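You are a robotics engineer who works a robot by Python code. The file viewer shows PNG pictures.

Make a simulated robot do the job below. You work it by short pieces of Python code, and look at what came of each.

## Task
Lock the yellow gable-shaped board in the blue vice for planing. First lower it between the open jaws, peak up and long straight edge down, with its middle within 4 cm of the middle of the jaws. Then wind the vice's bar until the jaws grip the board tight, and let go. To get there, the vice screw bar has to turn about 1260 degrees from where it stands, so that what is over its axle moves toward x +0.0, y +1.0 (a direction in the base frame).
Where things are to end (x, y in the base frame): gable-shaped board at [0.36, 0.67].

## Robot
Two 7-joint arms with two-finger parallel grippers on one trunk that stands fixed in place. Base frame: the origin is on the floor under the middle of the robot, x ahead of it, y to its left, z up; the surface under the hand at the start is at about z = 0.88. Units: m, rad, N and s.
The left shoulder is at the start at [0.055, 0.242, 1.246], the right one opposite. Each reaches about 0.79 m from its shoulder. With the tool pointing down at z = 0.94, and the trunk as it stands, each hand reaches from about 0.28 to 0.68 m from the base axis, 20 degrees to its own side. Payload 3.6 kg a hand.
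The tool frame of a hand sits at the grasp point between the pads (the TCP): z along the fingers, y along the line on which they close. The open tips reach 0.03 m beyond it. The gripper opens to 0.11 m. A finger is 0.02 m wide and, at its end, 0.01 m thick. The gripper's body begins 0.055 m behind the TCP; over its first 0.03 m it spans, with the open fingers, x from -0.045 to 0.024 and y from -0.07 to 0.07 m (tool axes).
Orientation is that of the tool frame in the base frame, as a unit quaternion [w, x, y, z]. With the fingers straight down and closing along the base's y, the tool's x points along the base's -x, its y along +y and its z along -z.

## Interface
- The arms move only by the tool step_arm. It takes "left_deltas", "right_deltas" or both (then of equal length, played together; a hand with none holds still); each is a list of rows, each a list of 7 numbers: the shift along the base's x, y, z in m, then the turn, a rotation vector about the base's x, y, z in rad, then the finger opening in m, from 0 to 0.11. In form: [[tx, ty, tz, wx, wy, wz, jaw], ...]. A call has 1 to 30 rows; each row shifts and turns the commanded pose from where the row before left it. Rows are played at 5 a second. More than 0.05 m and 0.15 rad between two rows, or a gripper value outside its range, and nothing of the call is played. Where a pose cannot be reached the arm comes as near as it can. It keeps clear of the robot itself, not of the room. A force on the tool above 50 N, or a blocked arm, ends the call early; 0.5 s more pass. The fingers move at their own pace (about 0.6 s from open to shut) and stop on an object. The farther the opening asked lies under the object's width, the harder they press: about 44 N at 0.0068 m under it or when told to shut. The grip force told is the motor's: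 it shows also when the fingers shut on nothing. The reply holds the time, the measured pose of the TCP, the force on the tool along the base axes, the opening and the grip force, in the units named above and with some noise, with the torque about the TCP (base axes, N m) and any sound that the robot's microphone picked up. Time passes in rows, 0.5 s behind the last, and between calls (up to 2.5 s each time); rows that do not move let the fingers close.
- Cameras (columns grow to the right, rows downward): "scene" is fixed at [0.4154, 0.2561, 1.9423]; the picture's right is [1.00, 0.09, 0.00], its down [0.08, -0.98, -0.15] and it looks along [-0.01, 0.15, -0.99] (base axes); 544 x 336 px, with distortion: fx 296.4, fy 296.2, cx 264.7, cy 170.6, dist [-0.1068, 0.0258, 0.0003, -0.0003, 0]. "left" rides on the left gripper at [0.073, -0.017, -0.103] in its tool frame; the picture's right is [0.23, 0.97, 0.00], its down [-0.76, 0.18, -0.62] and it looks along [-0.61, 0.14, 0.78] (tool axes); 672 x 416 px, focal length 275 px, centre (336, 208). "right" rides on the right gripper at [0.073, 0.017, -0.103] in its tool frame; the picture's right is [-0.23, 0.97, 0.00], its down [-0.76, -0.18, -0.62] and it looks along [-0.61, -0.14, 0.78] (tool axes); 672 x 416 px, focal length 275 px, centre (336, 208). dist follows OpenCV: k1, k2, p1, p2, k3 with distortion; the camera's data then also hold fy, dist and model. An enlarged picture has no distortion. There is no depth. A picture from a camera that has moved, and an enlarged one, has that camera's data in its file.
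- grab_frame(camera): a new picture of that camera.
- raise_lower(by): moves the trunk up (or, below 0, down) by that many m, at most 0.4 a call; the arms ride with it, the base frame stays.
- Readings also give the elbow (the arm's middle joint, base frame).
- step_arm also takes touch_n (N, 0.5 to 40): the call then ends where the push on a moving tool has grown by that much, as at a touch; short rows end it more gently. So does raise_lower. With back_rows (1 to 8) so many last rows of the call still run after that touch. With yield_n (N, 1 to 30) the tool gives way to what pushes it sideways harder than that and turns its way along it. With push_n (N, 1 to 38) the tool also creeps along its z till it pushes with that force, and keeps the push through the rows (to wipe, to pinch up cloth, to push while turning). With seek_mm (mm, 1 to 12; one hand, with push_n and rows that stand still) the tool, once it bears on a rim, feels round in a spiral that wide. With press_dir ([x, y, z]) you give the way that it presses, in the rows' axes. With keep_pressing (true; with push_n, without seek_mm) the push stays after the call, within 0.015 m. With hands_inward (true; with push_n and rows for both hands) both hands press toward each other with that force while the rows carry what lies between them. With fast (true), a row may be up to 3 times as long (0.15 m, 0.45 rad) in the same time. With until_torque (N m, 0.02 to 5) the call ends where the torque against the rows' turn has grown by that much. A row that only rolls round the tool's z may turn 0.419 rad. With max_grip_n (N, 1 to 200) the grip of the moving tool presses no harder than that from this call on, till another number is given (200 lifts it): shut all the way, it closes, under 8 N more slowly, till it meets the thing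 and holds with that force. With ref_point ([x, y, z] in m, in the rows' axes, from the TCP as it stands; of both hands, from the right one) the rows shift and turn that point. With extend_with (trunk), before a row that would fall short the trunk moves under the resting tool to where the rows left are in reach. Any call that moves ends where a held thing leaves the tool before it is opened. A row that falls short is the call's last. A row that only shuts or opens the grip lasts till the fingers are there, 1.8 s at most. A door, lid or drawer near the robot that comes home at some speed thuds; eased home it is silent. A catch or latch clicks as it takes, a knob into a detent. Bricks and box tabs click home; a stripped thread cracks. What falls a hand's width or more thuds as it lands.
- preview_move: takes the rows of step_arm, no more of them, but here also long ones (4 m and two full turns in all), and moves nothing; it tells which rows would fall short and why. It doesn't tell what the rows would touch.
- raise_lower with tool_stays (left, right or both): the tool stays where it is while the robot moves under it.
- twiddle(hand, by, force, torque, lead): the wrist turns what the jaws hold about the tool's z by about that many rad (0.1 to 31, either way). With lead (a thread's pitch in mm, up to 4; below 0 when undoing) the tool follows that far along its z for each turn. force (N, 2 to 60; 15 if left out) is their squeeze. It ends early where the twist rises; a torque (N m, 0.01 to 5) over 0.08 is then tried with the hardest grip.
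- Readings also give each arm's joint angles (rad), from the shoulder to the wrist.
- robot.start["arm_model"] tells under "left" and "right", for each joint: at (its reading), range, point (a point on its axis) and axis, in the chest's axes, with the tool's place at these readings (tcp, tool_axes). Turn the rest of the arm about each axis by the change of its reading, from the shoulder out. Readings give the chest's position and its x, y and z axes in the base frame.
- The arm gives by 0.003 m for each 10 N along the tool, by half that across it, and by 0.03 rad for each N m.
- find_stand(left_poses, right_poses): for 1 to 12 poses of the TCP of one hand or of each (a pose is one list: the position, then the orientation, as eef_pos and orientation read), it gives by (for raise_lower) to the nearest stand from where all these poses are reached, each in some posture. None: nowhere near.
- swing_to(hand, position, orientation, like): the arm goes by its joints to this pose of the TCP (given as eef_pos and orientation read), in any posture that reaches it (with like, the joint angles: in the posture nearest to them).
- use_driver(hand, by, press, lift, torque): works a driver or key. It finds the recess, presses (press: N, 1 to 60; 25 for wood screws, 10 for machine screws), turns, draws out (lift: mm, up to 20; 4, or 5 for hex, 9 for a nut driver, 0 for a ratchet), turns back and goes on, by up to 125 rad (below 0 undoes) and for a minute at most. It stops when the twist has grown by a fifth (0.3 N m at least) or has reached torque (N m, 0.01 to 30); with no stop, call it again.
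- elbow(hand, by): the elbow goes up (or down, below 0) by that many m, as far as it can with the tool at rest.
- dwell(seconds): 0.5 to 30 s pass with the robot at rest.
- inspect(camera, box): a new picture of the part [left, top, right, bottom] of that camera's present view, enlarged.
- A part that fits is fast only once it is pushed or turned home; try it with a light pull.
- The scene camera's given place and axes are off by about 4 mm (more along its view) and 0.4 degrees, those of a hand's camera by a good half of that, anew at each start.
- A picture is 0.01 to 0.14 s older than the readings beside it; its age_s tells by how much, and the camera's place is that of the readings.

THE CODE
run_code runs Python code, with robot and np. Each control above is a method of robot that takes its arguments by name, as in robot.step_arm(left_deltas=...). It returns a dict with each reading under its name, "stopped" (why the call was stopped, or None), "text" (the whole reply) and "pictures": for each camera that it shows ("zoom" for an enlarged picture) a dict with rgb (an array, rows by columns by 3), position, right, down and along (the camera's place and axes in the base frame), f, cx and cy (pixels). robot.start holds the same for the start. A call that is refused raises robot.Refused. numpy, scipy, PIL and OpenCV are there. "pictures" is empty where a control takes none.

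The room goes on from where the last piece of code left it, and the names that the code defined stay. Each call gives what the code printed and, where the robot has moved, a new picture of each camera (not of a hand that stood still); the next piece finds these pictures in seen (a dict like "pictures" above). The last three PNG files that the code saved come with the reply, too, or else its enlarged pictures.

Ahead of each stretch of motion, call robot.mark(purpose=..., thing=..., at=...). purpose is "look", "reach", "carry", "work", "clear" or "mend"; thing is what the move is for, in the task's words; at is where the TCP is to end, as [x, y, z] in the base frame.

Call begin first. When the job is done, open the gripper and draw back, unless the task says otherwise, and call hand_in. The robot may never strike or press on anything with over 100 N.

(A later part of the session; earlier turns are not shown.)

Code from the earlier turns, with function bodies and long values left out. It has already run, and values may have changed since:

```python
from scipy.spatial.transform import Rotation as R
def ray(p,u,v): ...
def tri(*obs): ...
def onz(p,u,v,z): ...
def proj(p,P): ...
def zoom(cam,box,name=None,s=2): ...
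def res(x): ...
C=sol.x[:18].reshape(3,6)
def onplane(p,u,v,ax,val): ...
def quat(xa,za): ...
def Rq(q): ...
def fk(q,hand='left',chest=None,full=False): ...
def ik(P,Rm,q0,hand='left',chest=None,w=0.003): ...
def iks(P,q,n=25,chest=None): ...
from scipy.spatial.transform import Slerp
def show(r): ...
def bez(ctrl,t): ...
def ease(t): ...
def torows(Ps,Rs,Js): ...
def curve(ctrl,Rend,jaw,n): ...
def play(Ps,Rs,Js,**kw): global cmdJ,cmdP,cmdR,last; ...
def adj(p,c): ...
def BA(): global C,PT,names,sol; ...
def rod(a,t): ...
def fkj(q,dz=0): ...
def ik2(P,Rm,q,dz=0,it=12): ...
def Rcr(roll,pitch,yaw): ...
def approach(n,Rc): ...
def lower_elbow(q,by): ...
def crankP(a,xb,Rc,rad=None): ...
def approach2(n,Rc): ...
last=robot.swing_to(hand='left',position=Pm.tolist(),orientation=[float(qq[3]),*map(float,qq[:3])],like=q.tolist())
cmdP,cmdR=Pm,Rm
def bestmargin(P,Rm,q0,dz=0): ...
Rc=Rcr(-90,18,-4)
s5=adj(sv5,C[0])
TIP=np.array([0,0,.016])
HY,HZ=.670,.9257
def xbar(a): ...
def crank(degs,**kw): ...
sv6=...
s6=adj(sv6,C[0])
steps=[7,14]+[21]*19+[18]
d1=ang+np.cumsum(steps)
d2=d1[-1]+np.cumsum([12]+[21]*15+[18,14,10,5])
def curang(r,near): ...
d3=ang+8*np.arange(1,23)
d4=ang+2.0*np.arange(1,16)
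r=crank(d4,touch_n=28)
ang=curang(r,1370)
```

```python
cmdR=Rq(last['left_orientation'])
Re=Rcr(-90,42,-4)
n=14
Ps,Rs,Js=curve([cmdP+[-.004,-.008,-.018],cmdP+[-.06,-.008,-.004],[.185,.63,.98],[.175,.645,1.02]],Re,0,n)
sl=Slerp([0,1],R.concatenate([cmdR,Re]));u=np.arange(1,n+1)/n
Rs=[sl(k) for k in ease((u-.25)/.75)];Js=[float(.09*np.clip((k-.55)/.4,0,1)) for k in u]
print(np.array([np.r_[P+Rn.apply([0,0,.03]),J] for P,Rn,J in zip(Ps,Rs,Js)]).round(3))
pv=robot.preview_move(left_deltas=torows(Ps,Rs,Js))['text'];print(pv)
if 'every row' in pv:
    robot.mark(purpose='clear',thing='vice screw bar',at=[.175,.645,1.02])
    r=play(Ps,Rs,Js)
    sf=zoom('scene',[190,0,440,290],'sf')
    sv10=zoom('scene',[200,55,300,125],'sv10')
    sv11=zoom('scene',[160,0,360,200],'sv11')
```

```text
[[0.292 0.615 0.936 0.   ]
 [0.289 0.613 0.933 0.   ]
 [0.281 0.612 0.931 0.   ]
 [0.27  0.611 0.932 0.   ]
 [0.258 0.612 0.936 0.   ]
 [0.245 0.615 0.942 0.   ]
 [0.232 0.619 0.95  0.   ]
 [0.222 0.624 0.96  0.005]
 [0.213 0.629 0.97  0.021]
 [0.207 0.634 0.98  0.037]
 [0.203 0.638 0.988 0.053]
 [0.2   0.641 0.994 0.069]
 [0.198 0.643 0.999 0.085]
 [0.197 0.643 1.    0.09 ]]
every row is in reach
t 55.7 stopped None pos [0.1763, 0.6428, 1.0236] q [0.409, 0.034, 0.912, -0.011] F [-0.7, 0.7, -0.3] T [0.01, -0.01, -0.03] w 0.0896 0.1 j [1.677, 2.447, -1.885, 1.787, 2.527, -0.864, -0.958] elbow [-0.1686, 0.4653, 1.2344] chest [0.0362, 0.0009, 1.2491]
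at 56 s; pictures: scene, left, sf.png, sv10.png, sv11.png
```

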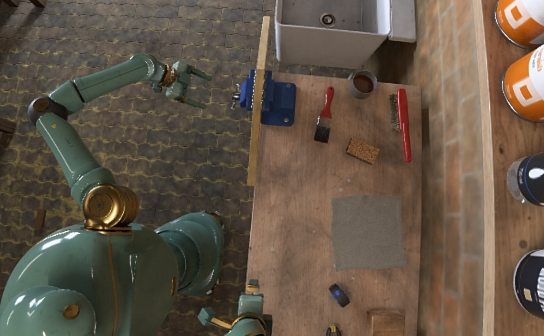

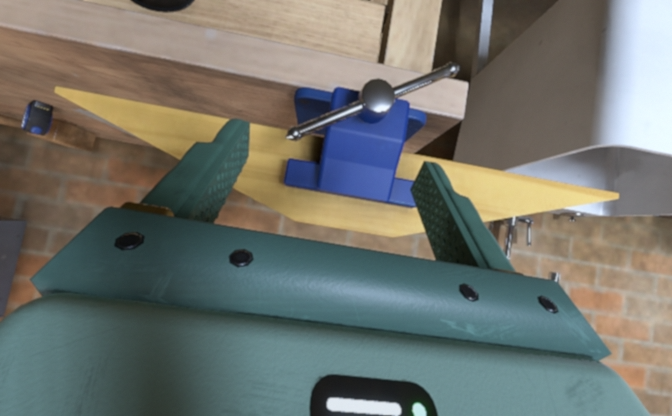

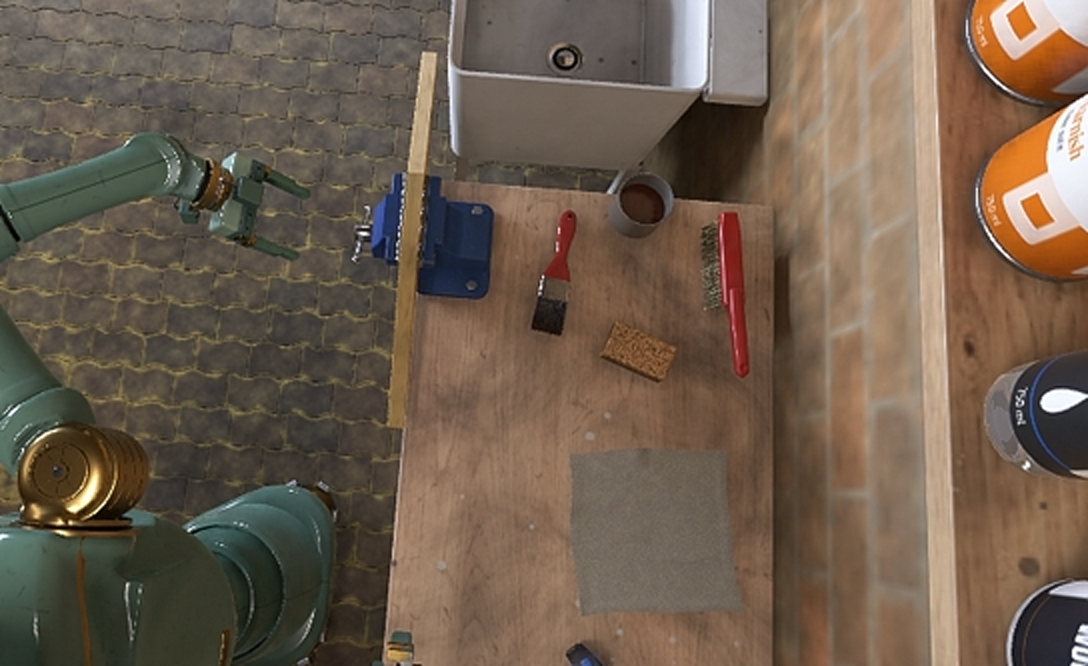

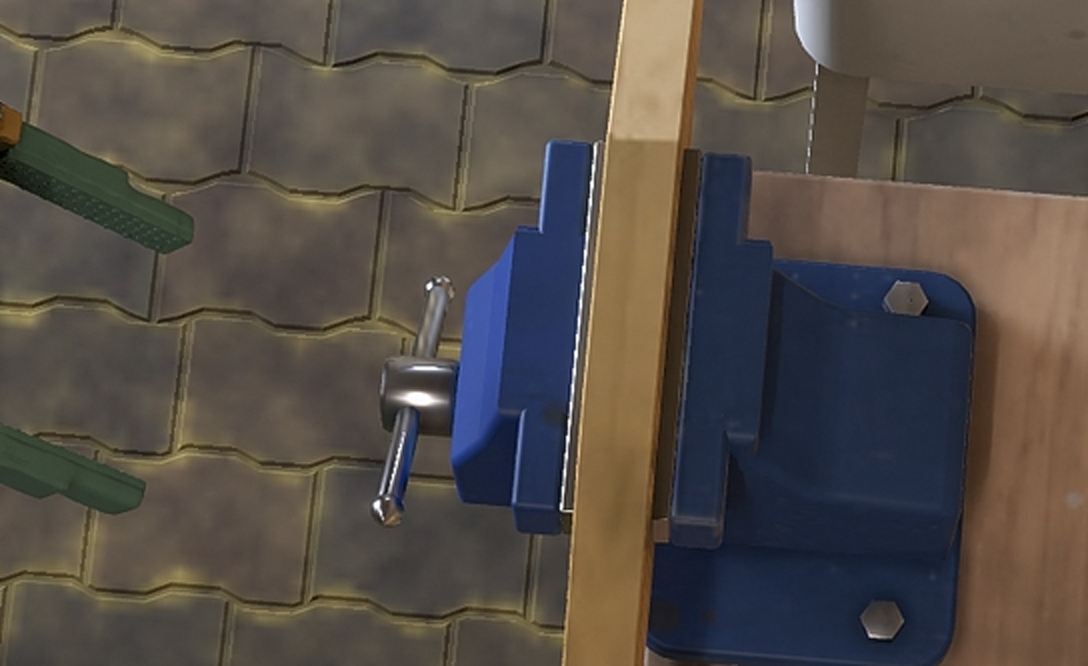

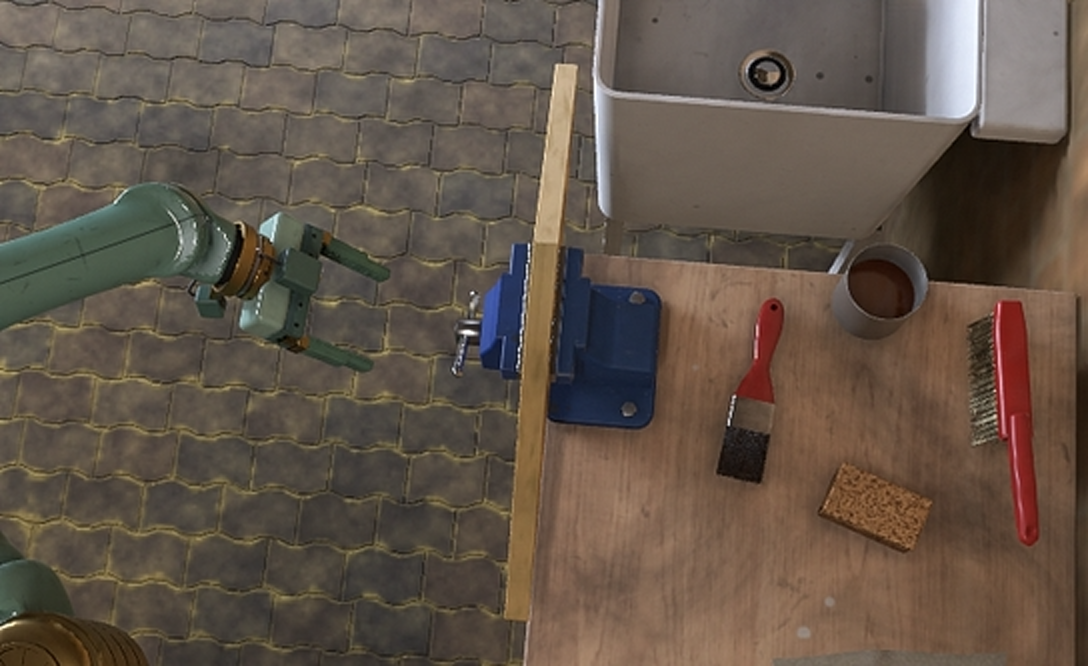

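```python
sA=adj(sv11,C[0]);lA=adj(seen['left'],C[1])
e1=tri((sA,504,618),(lA,55,90));e2=tri((sA,556,64),(lA,619,196))
print(e1,e2,'middle',(e1[0]+e2[0])/2+[.0125,0,0])
k1=onplane(lA,294,134,0,.282);k2=onplane(lA,451,70,0,.282)
print('bar turned',1260+np.degrees(np.arctan2(k1[2]-k2[2],k2[1]-k1[1])))
```

```text
(array([0.3554, 0.3475, 0.9471]), [0.0007, 0.0007]) (array([0.3552, 0.9939, 0.9455]), [0.0009, 0.0009]) middle [0.3678 0.6707 0.9463]
bar turned 1293.6551634203518
at 56 s; pictures: none, as the robot has not moved
```

Request:
hand_in()

```text
Handed in.
```

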